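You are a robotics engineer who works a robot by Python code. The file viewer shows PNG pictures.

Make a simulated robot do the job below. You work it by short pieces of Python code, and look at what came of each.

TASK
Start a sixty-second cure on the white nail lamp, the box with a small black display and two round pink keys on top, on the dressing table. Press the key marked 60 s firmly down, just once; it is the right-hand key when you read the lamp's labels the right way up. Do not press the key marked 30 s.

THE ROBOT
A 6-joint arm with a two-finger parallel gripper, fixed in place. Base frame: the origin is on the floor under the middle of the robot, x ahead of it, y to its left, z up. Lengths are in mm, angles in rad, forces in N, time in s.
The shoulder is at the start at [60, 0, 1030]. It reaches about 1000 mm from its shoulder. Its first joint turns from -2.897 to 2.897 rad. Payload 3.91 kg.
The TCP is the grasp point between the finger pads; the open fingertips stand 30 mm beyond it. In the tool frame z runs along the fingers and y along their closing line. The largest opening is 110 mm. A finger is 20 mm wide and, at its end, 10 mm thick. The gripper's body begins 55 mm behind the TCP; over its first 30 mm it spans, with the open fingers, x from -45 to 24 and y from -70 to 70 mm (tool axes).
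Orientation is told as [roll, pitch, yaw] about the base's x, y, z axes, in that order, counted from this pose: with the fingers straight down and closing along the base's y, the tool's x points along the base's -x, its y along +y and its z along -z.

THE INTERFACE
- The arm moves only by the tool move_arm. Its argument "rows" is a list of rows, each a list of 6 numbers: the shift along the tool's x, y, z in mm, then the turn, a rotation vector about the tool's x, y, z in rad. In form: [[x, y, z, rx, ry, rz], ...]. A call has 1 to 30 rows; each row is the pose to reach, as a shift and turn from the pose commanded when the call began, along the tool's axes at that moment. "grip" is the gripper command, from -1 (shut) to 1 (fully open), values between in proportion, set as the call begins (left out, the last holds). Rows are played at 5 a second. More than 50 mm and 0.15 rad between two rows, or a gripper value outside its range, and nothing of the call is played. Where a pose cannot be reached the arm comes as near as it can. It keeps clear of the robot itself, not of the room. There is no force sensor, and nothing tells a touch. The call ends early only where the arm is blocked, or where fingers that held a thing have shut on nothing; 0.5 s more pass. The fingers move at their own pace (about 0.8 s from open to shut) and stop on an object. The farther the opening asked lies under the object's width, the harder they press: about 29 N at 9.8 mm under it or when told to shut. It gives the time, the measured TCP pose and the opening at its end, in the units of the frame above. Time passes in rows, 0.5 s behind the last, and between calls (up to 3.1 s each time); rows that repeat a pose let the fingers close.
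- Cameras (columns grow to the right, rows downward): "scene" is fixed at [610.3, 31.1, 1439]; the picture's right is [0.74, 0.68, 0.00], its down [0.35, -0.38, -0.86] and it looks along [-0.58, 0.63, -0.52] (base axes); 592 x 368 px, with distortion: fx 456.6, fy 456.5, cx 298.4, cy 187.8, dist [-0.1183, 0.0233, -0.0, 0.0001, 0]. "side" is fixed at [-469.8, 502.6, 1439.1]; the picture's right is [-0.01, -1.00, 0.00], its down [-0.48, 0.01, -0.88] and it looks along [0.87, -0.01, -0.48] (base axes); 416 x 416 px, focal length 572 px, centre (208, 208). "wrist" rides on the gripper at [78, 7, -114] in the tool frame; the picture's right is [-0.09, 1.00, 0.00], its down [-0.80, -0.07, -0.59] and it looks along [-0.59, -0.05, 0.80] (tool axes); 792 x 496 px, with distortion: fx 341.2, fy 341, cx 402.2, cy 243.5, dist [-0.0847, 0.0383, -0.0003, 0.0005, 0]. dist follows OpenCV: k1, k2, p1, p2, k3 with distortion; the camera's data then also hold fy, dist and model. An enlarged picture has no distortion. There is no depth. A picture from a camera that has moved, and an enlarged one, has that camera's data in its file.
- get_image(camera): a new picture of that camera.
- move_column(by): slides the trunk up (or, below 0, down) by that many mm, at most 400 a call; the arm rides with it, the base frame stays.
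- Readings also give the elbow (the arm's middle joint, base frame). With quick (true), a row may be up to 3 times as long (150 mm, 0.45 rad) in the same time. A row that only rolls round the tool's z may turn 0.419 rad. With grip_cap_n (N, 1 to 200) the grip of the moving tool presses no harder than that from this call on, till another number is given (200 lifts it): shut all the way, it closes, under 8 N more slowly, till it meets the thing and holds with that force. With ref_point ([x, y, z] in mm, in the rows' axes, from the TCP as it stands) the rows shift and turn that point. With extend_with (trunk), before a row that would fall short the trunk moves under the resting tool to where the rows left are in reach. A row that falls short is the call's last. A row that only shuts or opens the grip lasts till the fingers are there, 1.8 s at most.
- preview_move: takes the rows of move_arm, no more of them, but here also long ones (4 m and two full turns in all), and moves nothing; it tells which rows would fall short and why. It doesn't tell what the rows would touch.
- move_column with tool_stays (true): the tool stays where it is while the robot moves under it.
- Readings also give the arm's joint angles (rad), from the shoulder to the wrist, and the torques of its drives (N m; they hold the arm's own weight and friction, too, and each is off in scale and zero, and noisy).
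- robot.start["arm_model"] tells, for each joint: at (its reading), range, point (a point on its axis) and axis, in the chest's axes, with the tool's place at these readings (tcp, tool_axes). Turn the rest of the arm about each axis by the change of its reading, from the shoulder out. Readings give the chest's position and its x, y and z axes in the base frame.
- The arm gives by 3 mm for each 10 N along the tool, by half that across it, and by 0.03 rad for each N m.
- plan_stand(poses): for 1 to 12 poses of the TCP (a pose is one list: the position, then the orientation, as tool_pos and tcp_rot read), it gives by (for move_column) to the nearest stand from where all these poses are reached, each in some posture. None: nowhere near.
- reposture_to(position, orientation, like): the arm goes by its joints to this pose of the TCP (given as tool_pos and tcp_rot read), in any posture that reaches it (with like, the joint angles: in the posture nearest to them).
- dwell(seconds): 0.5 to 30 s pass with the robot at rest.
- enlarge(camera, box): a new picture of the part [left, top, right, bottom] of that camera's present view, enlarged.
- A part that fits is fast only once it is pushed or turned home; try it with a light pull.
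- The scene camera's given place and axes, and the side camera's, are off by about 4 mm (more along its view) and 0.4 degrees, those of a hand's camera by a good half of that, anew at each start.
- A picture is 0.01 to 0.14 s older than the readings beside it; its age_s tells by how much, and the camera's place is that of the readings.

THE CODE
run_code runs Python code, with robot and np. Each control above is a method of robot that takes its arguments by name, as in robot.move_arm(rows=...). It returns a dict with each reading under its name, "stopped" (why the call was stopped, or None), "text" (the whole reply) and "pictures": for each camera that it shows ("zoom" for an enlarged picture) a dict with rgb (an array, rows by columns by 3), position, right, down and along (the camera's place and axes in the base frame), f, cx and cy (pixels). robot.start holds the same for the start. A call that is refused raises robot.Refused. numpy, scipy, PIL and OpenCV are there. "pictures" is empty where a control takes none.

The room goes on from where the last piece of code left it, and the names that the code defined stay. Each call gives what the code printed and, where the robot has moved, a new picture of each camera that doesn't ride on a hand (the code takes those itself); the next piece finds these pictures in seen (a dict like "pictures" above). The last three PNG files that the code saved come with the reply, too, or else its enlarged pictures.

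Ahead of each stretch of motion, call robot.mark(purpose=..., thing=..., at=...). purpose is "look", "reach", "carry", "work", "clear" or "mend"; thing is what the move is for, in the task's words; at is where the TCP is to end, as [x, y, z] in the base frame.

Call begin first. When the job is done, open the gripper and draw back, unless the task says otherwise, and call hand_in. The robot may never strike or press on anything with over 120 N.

Request:
begin()

```text
The code runs in /workdir/runs/start0.
clock: 0.0
tool_pos: [-47.6, 355.5, 1071.2]
tcp_rot: [0.0, 0.002, 0.001]
gripper_width: 110.0
joint angles: [-2.04, 0.236, 0.0, 1.726, 0.0, 1.18, 2.039]
joint torques: [0.59, -10.66, 0.21, -5.31, -0.69, -0.14, 0.05]
elbow: [36.0, 45.9, 1458.1]
trunk travel left (down, up): [-445.0, 95.0]
chest position: [-0.6, 1.5, 1030.4]
chest axes: [[1.0, 0.0, 0.0009], [0.0, 1.0, -0.0009], [-0.0009, 0.0009, 1.0]]
at 0 s; pictures: scene, side
```

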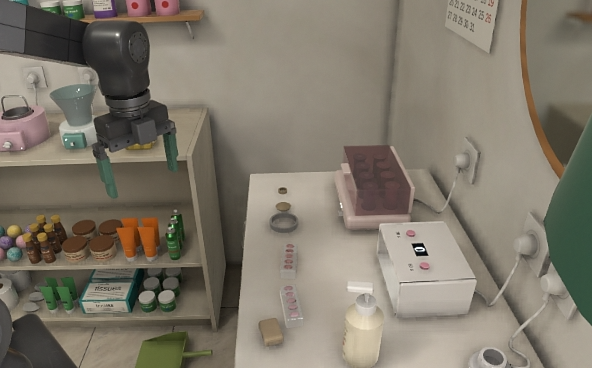

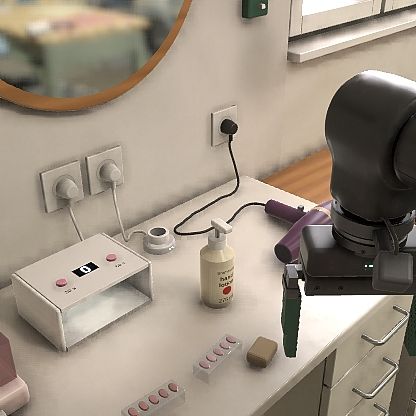

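```python
from PIL import Image
import cv2
print(robot.start.keys())
print(robot.start['arm_model'])
z1=robot.enlarge(camera='scene',box=[375,210,475,290])
z2=robot.enlarge(camera='side',box=[45,232,135,312])
for n,z in (('z1',z1),('z2',z2)):
    p=z['pictures']['zoom']; print(z['text']); print({k:v for k,v in p.items() if k!='rgb'},p['rgb'].shape)
    Image.fromarray(p['rgb']).save(n+'.png')
w=robot.get_image(camera='wrist'); p=w['pictures']['wrist']; Image.fromarray(p['rgb']).save('w.png'); print({k:v for k,v in p.items() if k!='rgb'})
```

```text
dict_keys(['stopped', 'text', 'clock', 'tool_pos', 'tcp_rot', 'gripper_width', 'joint angles', 'joint torques', 'elbow', 'trunk travel left (down, up)', 'chest position', 'chest axes', 'pictures', 'arm_model'])
{'at': [-2.03959, 0.2351, 0.0, 1.72613, 0.00035, 1.18019, 2.03889], 'range': [[-2.86234, 2.86234], [-1.46608, 2.05949], [0.0, 0.0], [0.03491, 2.6529], [-2.86234, 2.86234], [-2.00713, 2.00713], [-3.00197, 3.00197]], 'point': [[60.7, -0.8, -179.9], [60.9, -1.0, 0.1], [47.4, 25.7, 125.6], [38.0, 44.6, 429.9], [-1.6, 122.7, 340.0], [-45.9, 354.2, 247.0], [-46.0, 354.3, 177.0]], 'axis': [[-0.0009, 0.0009, -1.0], [-0.8921, -0.4518, 0.0004], [0.0, 0.0, 0.0], [-0.8921, -0.4518, 0.0004], [-0.4181, 0.8253, -0.3794], [-0.8922, -0.4517, 0.0007], [-0.0013, 0.001, -1.0]], 'slides': [False, False, False, False, False, False, False], 'tcp': [-46.1, 354.4, 42.0], 'tool_axes': [[-1.0, -0.0005, 0.0013], [-0.0005, 1.0, 0.001], [-0.0013, 0.001, -1.0]]}
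4.53 times; it has an f, cx and cy of its own
{'position': array([ 610.3,   31.1, 1439. ]), 'right': array([0.7374, 0.6755, 0.    ]), 'down': array([ 0.3483, -0.3802, -0.8568]), 'along': array([-0.5787,  0.6318, -0.5157]), 'f': 2068.5, 'cx': -287.9, 'cy': -101.1, 'age_s': 0.043} (373, 592, 3)
4.62 times; it has an f, cx and cy of its own
{'position': array([-469.8,  502.6, 1439.1]), 'right': array([-0.011 , -0.9999,  0.    ]), 'down': array([-0.4842,  0.0053, -0.875 ]), 'along': array([ 0.8749, -0.0097, -0.4842]), 'f': 2641.5, 'cx': 753.4, 'cy': -87.8, 'age_s': 0.026} (416, 416, 3)
{'position': array([-123.5,  362.9, 1185.1]), 'right': array([ 0.0872,  0.9962, -0.0024]), 'down': array([ 0.8005, -0.0687,  0.5953]), 'along': array([ 0.5929, -0.0539, -0.8035]), 'f': 341.2, 'cx': 402.2, 'cy': 243.5, 'fy': 341.0, 'dist': array([-0.0847,  0.0383, -0.0003,  0.0005,  0.    ]), 'model': 'radial', 'age_s': 0.03}
at 0 s; pictures: z1.png, z2.png, w.png
```

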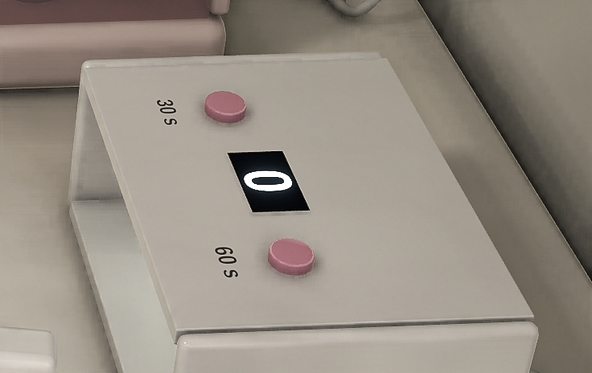

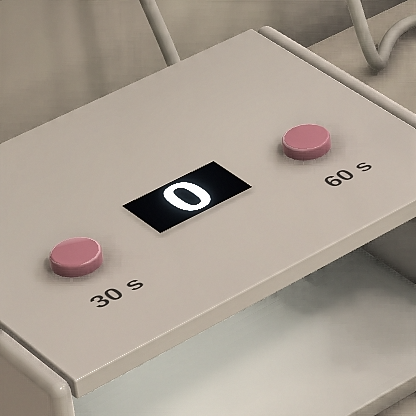

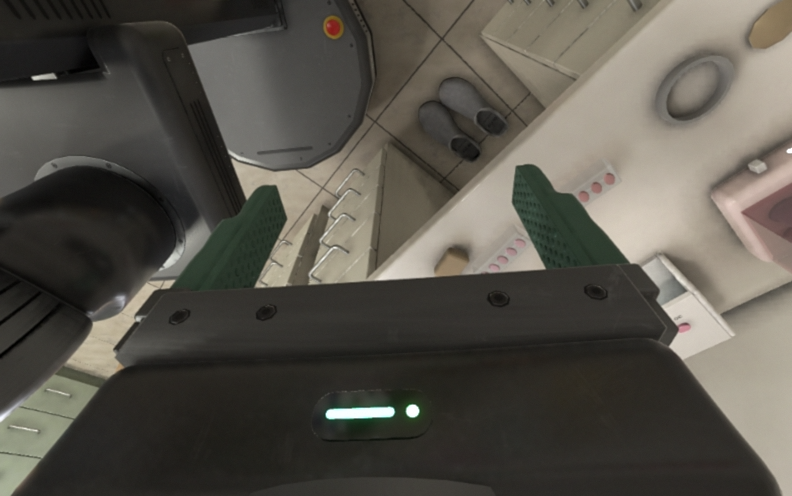

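```python
def ray(p,u,v):
    if 'dist' in p:
        K=np.array([[p['f'],0,p['cx']],[0,p.get('fy',p['f']),p['cy']],[0,0,1]])
        x,y=cv2.undistortPoints(np.array([[[u,v]]],float),K,np.array(p['dist'],float)).ravel()
    else:
        x,y=(u-p['cx'])/p['f'],(v-p['cy'])/p['f']
    d=np.array(p['along'])+x*np.array(p['right'])+y*np.array(p['down'])
    return np.array(p['position'],float),d/np.linalg.norm(d)
def tri(rs):
    A=sum(np.eye(3)-np.outer(d,d) for o,d in rs); b=sum((np.eye(3)-np.outer(d,d))@o for o,d in rs)
    X=np.linalg.solve(A,b)
    return X,[float(np.linalg.norm(np.cross(X-o,d))) for o,d in rs]
P1=z1['pictures']['zoom'];P2=z2['pictures']['zoom']
pts={'60':((291,253),(306,138)),'30':((225,103),(76,253)),
'd_30_front':((227.5,153),(160,233)),'d_30_back':((282,151),(123,205)),'d_60_back':((310,211),(215,161)),'d_60_front':((252,212),(252,187)),
'c_30_front':((84,68),(76,378)),'c_60_back':((533,319),(254,30))}
np.set_printoptions(precision=1,suppress=True)
for k,(a,b) in pts.items(): print(k,*tri([ray(P1,*a),ray(P2,*b)]))
z3=robot.enlarge(camera='scene',box=[400,250,450,282])
z4=robot.enlarge(camera='side',box=[91,242,131,282])
for n,z in (('z3',z3),('z4',z4)):
    p=z['pictures']['zoom']; Image.fromarray(p['rgb']).save(n+'.png')
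z5=robot.enlarge(camera='scene',box=[70,95,200,205]);Image.fromarray(z5['pictures']['zoom']['rgb']).save('z5.png')
```

```text
60 [350.8 659.4 889.3] [0.7736801667229194, 0.7736801667229174]
30 [279.4 729.5 889.7] [0.8016411913838111, 0.801641191383972]
d_30_front [296.4 703.8 885.6] [0.8911933725348041, 0.8911933725345895]
d_30_back [313.2 720.3 886. ] [0.7691796353067049, 0.7691796353071307]
d_60_back [341.7 692.2 885.7] [0.5175950186024946, 0.5175950186022599]
d_60_front [324.4 675.7 885.8] [0.7969617558824795, 0.7969617558823381]
c_30_front [215.4 715.8 885.5] [1.5667339704638124, 1.5667339704638374]
c_60_back [437.1 692.9 884.3] [0.10738195227693906, 0.10738195227712716]
at 0 s; pictures: z3.png, z4.png, z5.png
```

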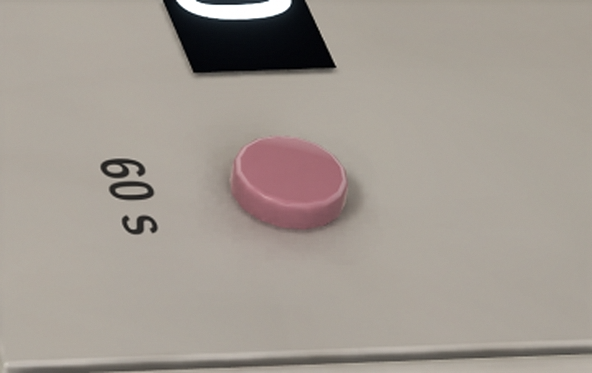

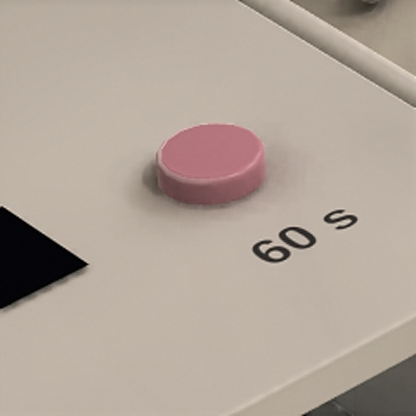

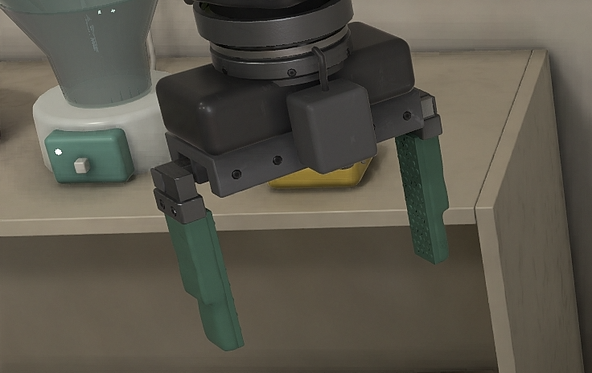

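```python
P3=z3['pictures']['zoom'];P4=z4['pictures']['zoom']
key,e=tri([ray(P3,290.5,171),ray(P4,210,152)]);print(key,e)
S=robot.start['pictures']['scene'];D=robot.start['pictures']['side']
for k,(a,b) in {'lotion top':((360,286),(221,225)),'plug1':((523,245),(68,190)),'plug2':((550,286),(111,173))}.items():
    print(k,*tri([ray(S,*a),ray(D,*b)]))
from scipy.spatial.transform import Rotation as Rot
R0=np.diag([-1.,1,-1])
def Rt(rpy): return Rot.from_euler('xyz',rpy).as_matrix()@R0
p0=np.array(robot.start['tool_pos']);Rc=Rt(robot.start['tcp_rot'])
hover=key+np.array([0,0,30+30])
# smooth curve: level first, coming down at the end
c1=p0+(hover-p0)*np.array([.45,.45,0]);c2=hover+np.array([-15,-12,80])
N=18
ts=np.linspace(0,1,400)
B=np.array([(1-t)**3*p0+3*(1-t)**2*t*c1+3*(1-t)*t*t*c2+t**3*hover for t in ts])
L=np.r_[0,np.cumsum(np.linalg.norm(np.diff(B,axis=0),axis=1))]
u=np.linspace(0,1,N+1)[1:];s=(3*u**2-2*u**3)*L[-1]
path=np.stack([np.interp(s,L,B[:,i]) for i in range(3)],1)
rows=[list(map(float,np.r_[Rc.T@(p-p0),0,0,0])) for p in path]
print(path,np.linalg.norm(np.diff(path,axis=0),axis=1).max())
print(robot.preview_move(rows=rows+[list(np.array(rows[-1])+[0,0,42,0,0,0])])['text'])
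```

```text
[350.9 659.4 889.8] [0.7227106291075259, 0.7227106291076182]
lotion top [335.3 471.  960.3] [1.774418755247525, 1.7744187552474928]
plug1 [485.8 754.  950. ] [0.3578672100073862, 0.35786721000731153]
plug2 [557.7 682.3 948.8] [2.458533053129387, 2.4585330531294693]
[[ -43.8  358.4 1071.2]
 [ -33.1  366.6 1071.1]
 [ -16.2  379.4 1070.8]
 [   5.9  396.3 1070. ]
 [  32.3  416.4 1068.5]
 [  62.2  439.2 1066.2]
 [  94.7  463.9 1062.7]
 [ 128.8  489.9 1058. ]
 [ 163.6  516.4 1051.9]
 [ 198.3  542.8 1044.4]
 [ 231.8  568.4 1035.2]
 [ 263.2  592.3 1024.3]
 [ 291.4  613.8 1011.7]
 [ 315.2  632.   997.4]
 [ 333.5  645.9  981.8]
 [ 344.9  654.7  966.3]
 [ 349.8  658.6  954.3]
 [ 350.9  659.4  949.8]] 44.22981546938379
every row is in reach
at 0 s; pictures: scene, side
```

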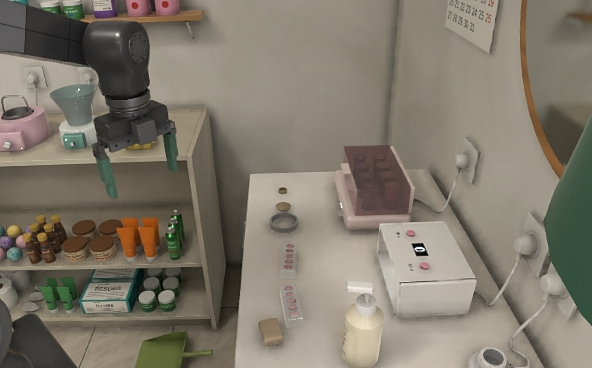

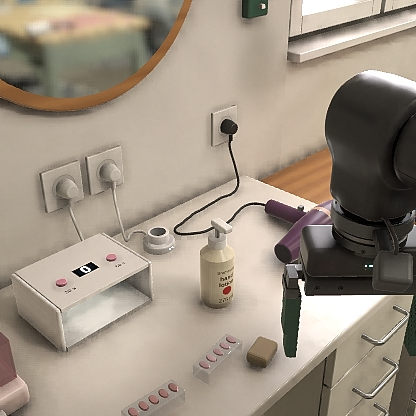

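```python
robot.mark(purpose='reach',thing='the key marked 60 s on the nail lamp',at=list(map(float,hover)))
r=robot.move_arm(rows=rows,grip=-1);print(r['text'])
def snap(tag):
    out={}
    out['w']=robot.get_image(camera='wrist')['pictures']['wrist']
    out['s']=robot.enlarge(camera='scene',box=[375,218,475,282])['pictures']['zoom']
    out['d']=robot.enlarge(camera='side',box=[70,212,142,284])['pictures']['zoom']
    for k,p in out.items(): Image.fromarray(p['rgb']).save(f'{tag}_{k}.png')
    return out
H=snap('h')
```

```text
clock: 4.8
tool_pos: [351.2, 658.0, 951.1]
tcp_rot: [-0.004, 0.0, 0.0]
gripper_width: 0.0
joint angles: [-1.244, 1.124, 0.0, 0.595, -0.002, 1.424, 1.243]
joint torques: [0.08, -30.38, 0.52, -6.31, -0.75, 0.04, 0.15]
elbow: [179.0, 348.8, 1264.1]
joints allow a turn about the tool's z of: [1.745, -4.189]
trunk travel left (down, up): [-445.0, 95.0]
chest position: [2.0, 1.8, 1029.7]
chest axes: [[1.0, 0.0, -0.0004], [0.0, 1.0, -0.0025], [0.0004, 0.0025, 1.0]]
at 5 s; pictures: scene, side, h_w.png, h_s.png, h_d.png
```

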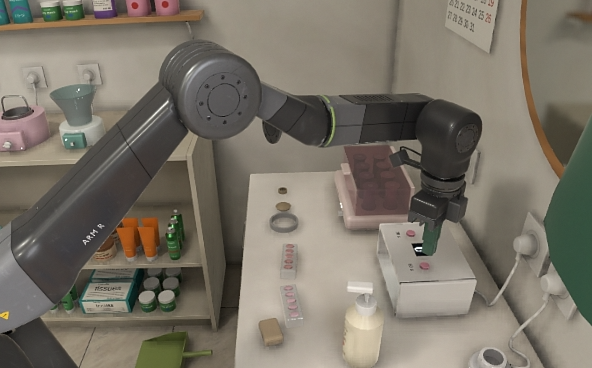

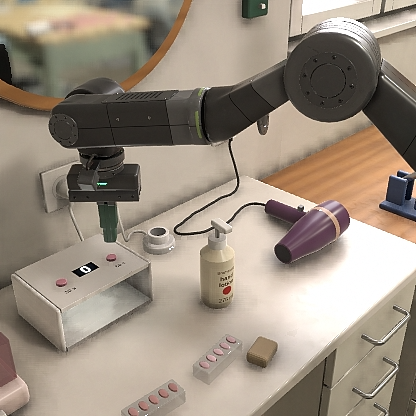

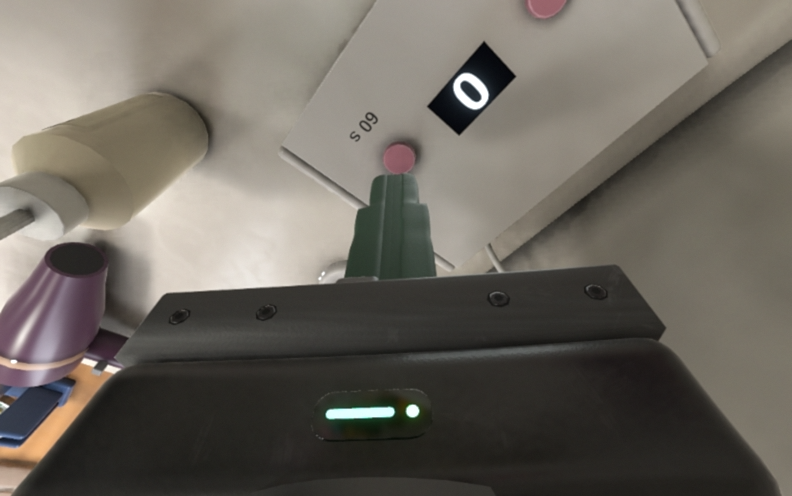

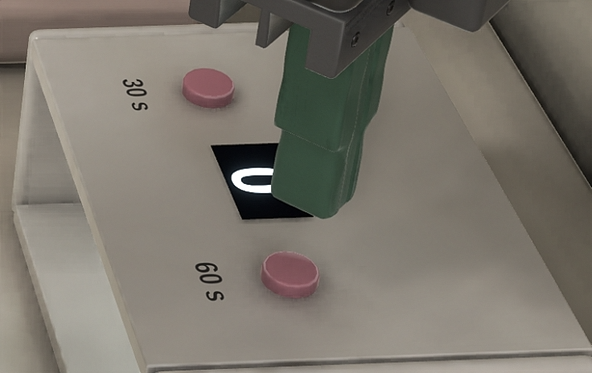

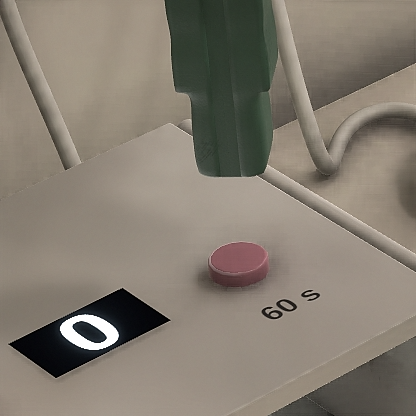

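```python
def proj(p,X):
    d=np.array(X)-p['position'];z=d@p['along']
    return np.array([p['cx']+p['f']*(d@p['right'])/z,p['cy']+p['f']*(d@p['down'])/z])
tp=np.array(r['tool_pos']);Rm=Rt(r['tcp_rot'])
Z={'w':robot.enlarge(camera='wrist',box=[330,125,470,213])['pictures']['zoom'],
's':robot.enlarge(camera='scene',box=[395,235,459,275])['pictures']['zoom'],
'd':robot.enlarge(camera='side',box=[90,224,132,266])['pictures']['zoom']}
for k,p in Z.items():
    im=p['rgb'].copy()
    q=np.array([proj(p,tp+Rm@np.array([a,b,30])) for a,b in((10,10),(10,-10),(-10,-10),(-10,10))])
    cv2.polylines(im,[q.round().astype(np.int32)],True,(255,255,0),1)
    c=np.array([proj(p,key+9*np.array([np.cos(t),np.sin(t),0])) for t in np.linspace(0,6.28,40)])
    cv2.polylines(im,[c.round().astype(np.int32)],True,(0,255,255),1)
    print(k,q,proj(p,key))
    Image.fromarray(im).save(f'o_{k}.png')
```

```text
w [[533.5 256.6]
 [290.3 276. ]
 [318.1 484.7]
 [544.1 467.9]] [436.4 220.6]
s [[276.1 111.1]
 [226.4 157.1]
 [317.  200.8]
 [366.  153.5]] [276.  271.2]
d [[140.5 204.4]
 [258.7 203.3]
 [273.7 140.7]
 [157.6 141.8]] [213.4 326. ]
at 5 s; pictures: o_w.png, o_s.png, o_d.png
```

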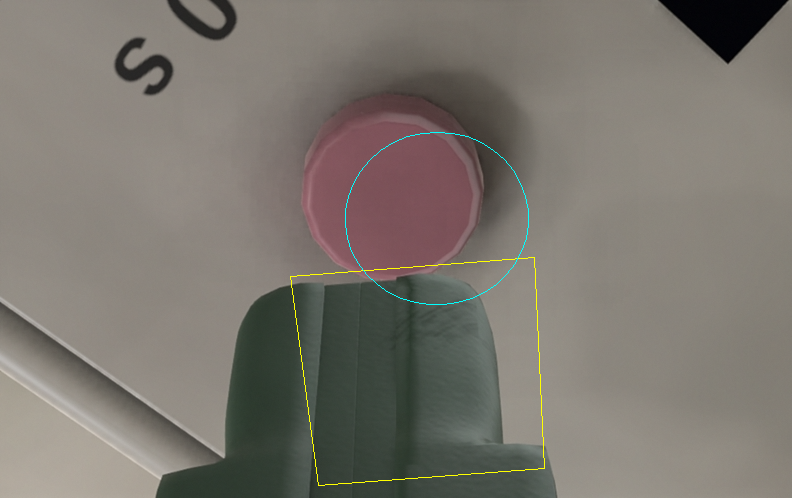

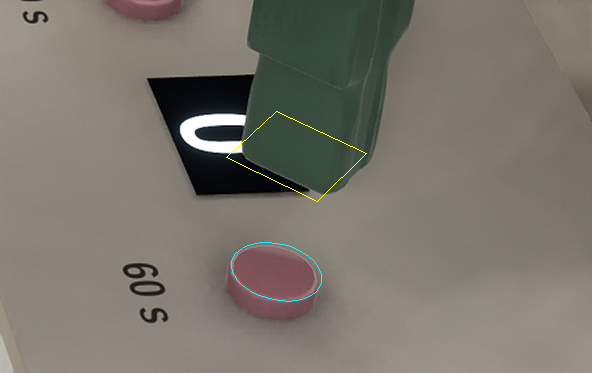

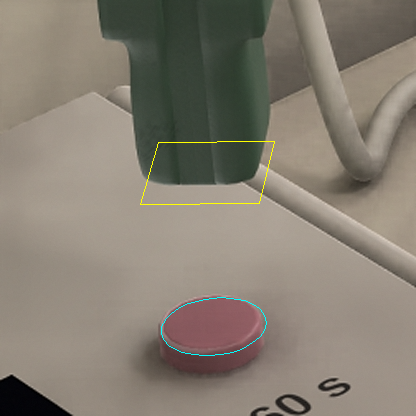

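```python
dz=[6,15,23,28.5,32,35,37.5,39.5,41]
fr=[.3,.7,1,1,1,1,1,1,1]
rows=[list(map(float,np.r_[Rc.T@np.array([-2.7*f,1.0*f,-d]),0,0,0])) for d,f in zip(dz,fr)]
robot.mark(purpose='work',thing='the key marked 60 s on the nail lamp',at=[348.5,659.0,914.0])
r2=robot.move_arm(rows=rows);print(r2['text'])
Pp=snap('p')
```

```text
clock: 6.8
tool_pos: [348.7, 659.9, 916.6]
tcp_rot: [-0.001, -0.003, 0.002]
gripper_width: 0.0
joint angles: [-1.25, 1.162, 0.0, 0.62, -0.003, 1.358, 1.25]
joint torques: [-1.14, -21.0, 0.39, -2.68, 0.36, -0.45, 0.14]
elbow: [182.2, 355.7, 1249.2]
joints allow a turn about the tool's z of: [1.745, -4.189]
trunk travel left (down, up): [-445.0, 95.0]
chest position: [0.5, 0.5, 1029.7]
chest axes: [[1.0, -0.0001, 0.0001], [0.0001, 1.0, -0.0013], [-0.0001, 0.0013, 1.0]]
at 7 s; pictures: scene, side, p_w.png, p_s.png, p_d.png
```

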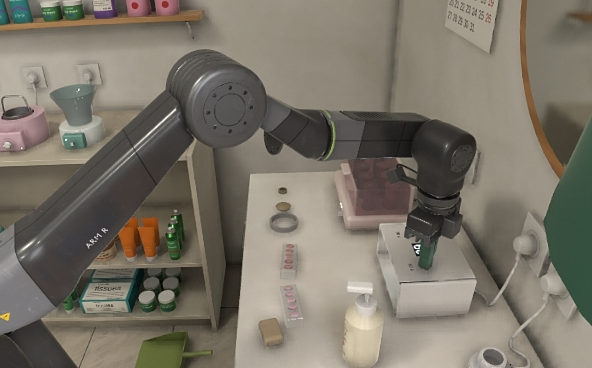

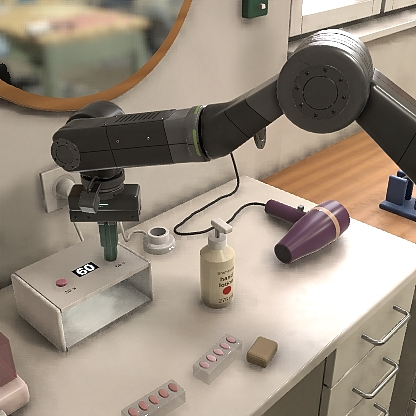

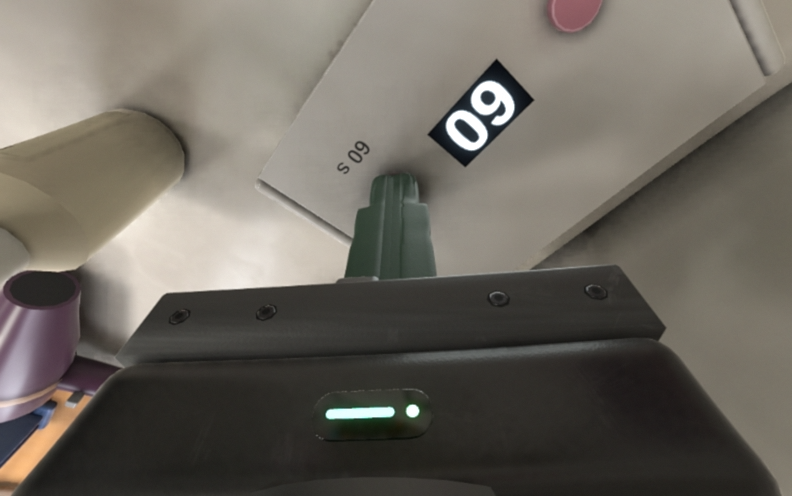

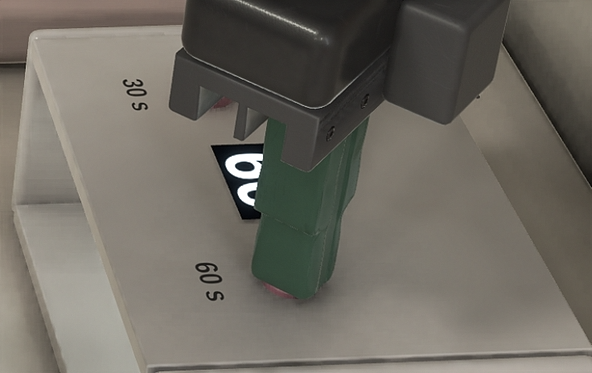

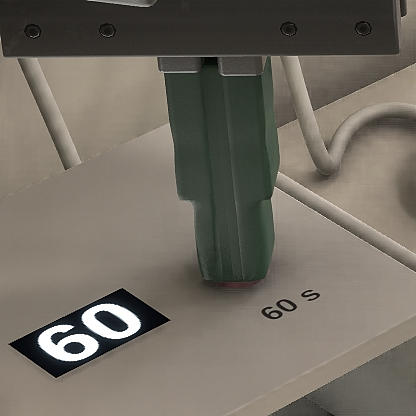

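```python
ds=[(0,0,25),(0,0,55),(-6,-6,87),(-20,-18,115),(-38,-33,136),(-52,-44,148),(-57,-48,152)]
rows=[list(map(float,np.r_[Rc.T@np.array(d,float),0,0,0])) for d in ds]
robot.mark(purpose='clear',thing='the nail lamp',at=[291.0,612.0,1061.0])
r3=robot.move_arm(rows=rows,grip=1);print(r3['text'])
a=robot.enlarge(camera='side',box=[5,215,165,375]);b=robot.enlarge(camera='scene',box=[375,210,475,290])
Image.fromarray(a['pictures']['zoom']['rgb']).save('e1.png');Image.fromarray(b['pictures']['zoom']['rgb']).save('e2.png')
```

```text
clock: 8.6
tool_pos: [291.4, 610.9, 1060.2]
tcp_rot: [-0.002, 0.004, 0.0]
gripper_width: 110.1
joint angles: [-1.307, 0.864, 0.0, 0.791, 0.003, 1.485, 1.307]
joint torques: [0.84, -26.55, 0.57, -6.88, -0.61, 0.02, 0.04]
elbow: [136.9, 282.3, 1349.7]
joints allow a turn about the tool's z of: [1.571, -4.189]
trunk travel left (down, up): [-445.0, 95.0]
chest position: [1.1, 2.3, 1031.4]
chest axes: [[1.0, 0.0, -0.0002], [0.0, 1.0, -0.0023], [0.0002, 0.0023, 1.0]]
at 9 s; pictures: scene, side, e1.png, e2.png
```

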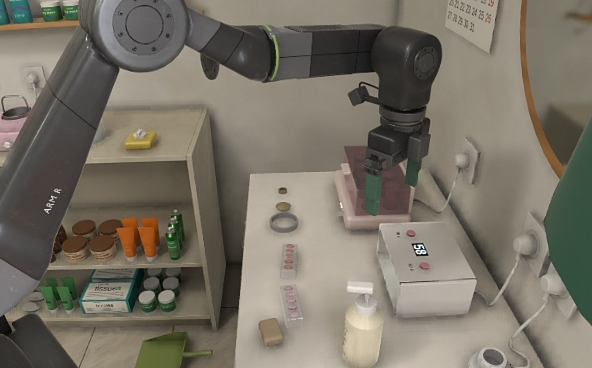

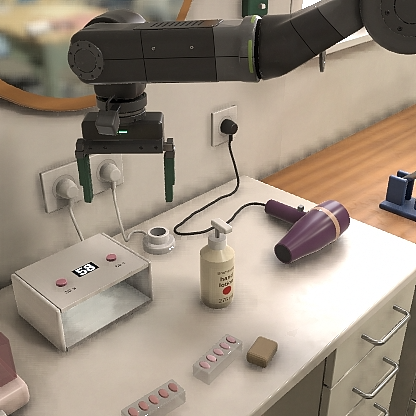

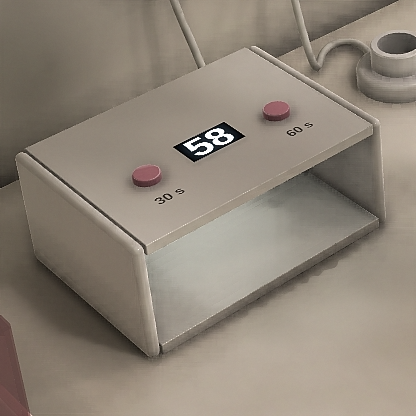

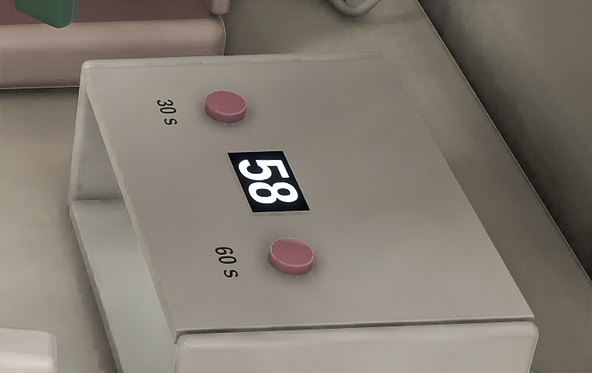

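Request:
hand_in()

```text
Handed in.
```

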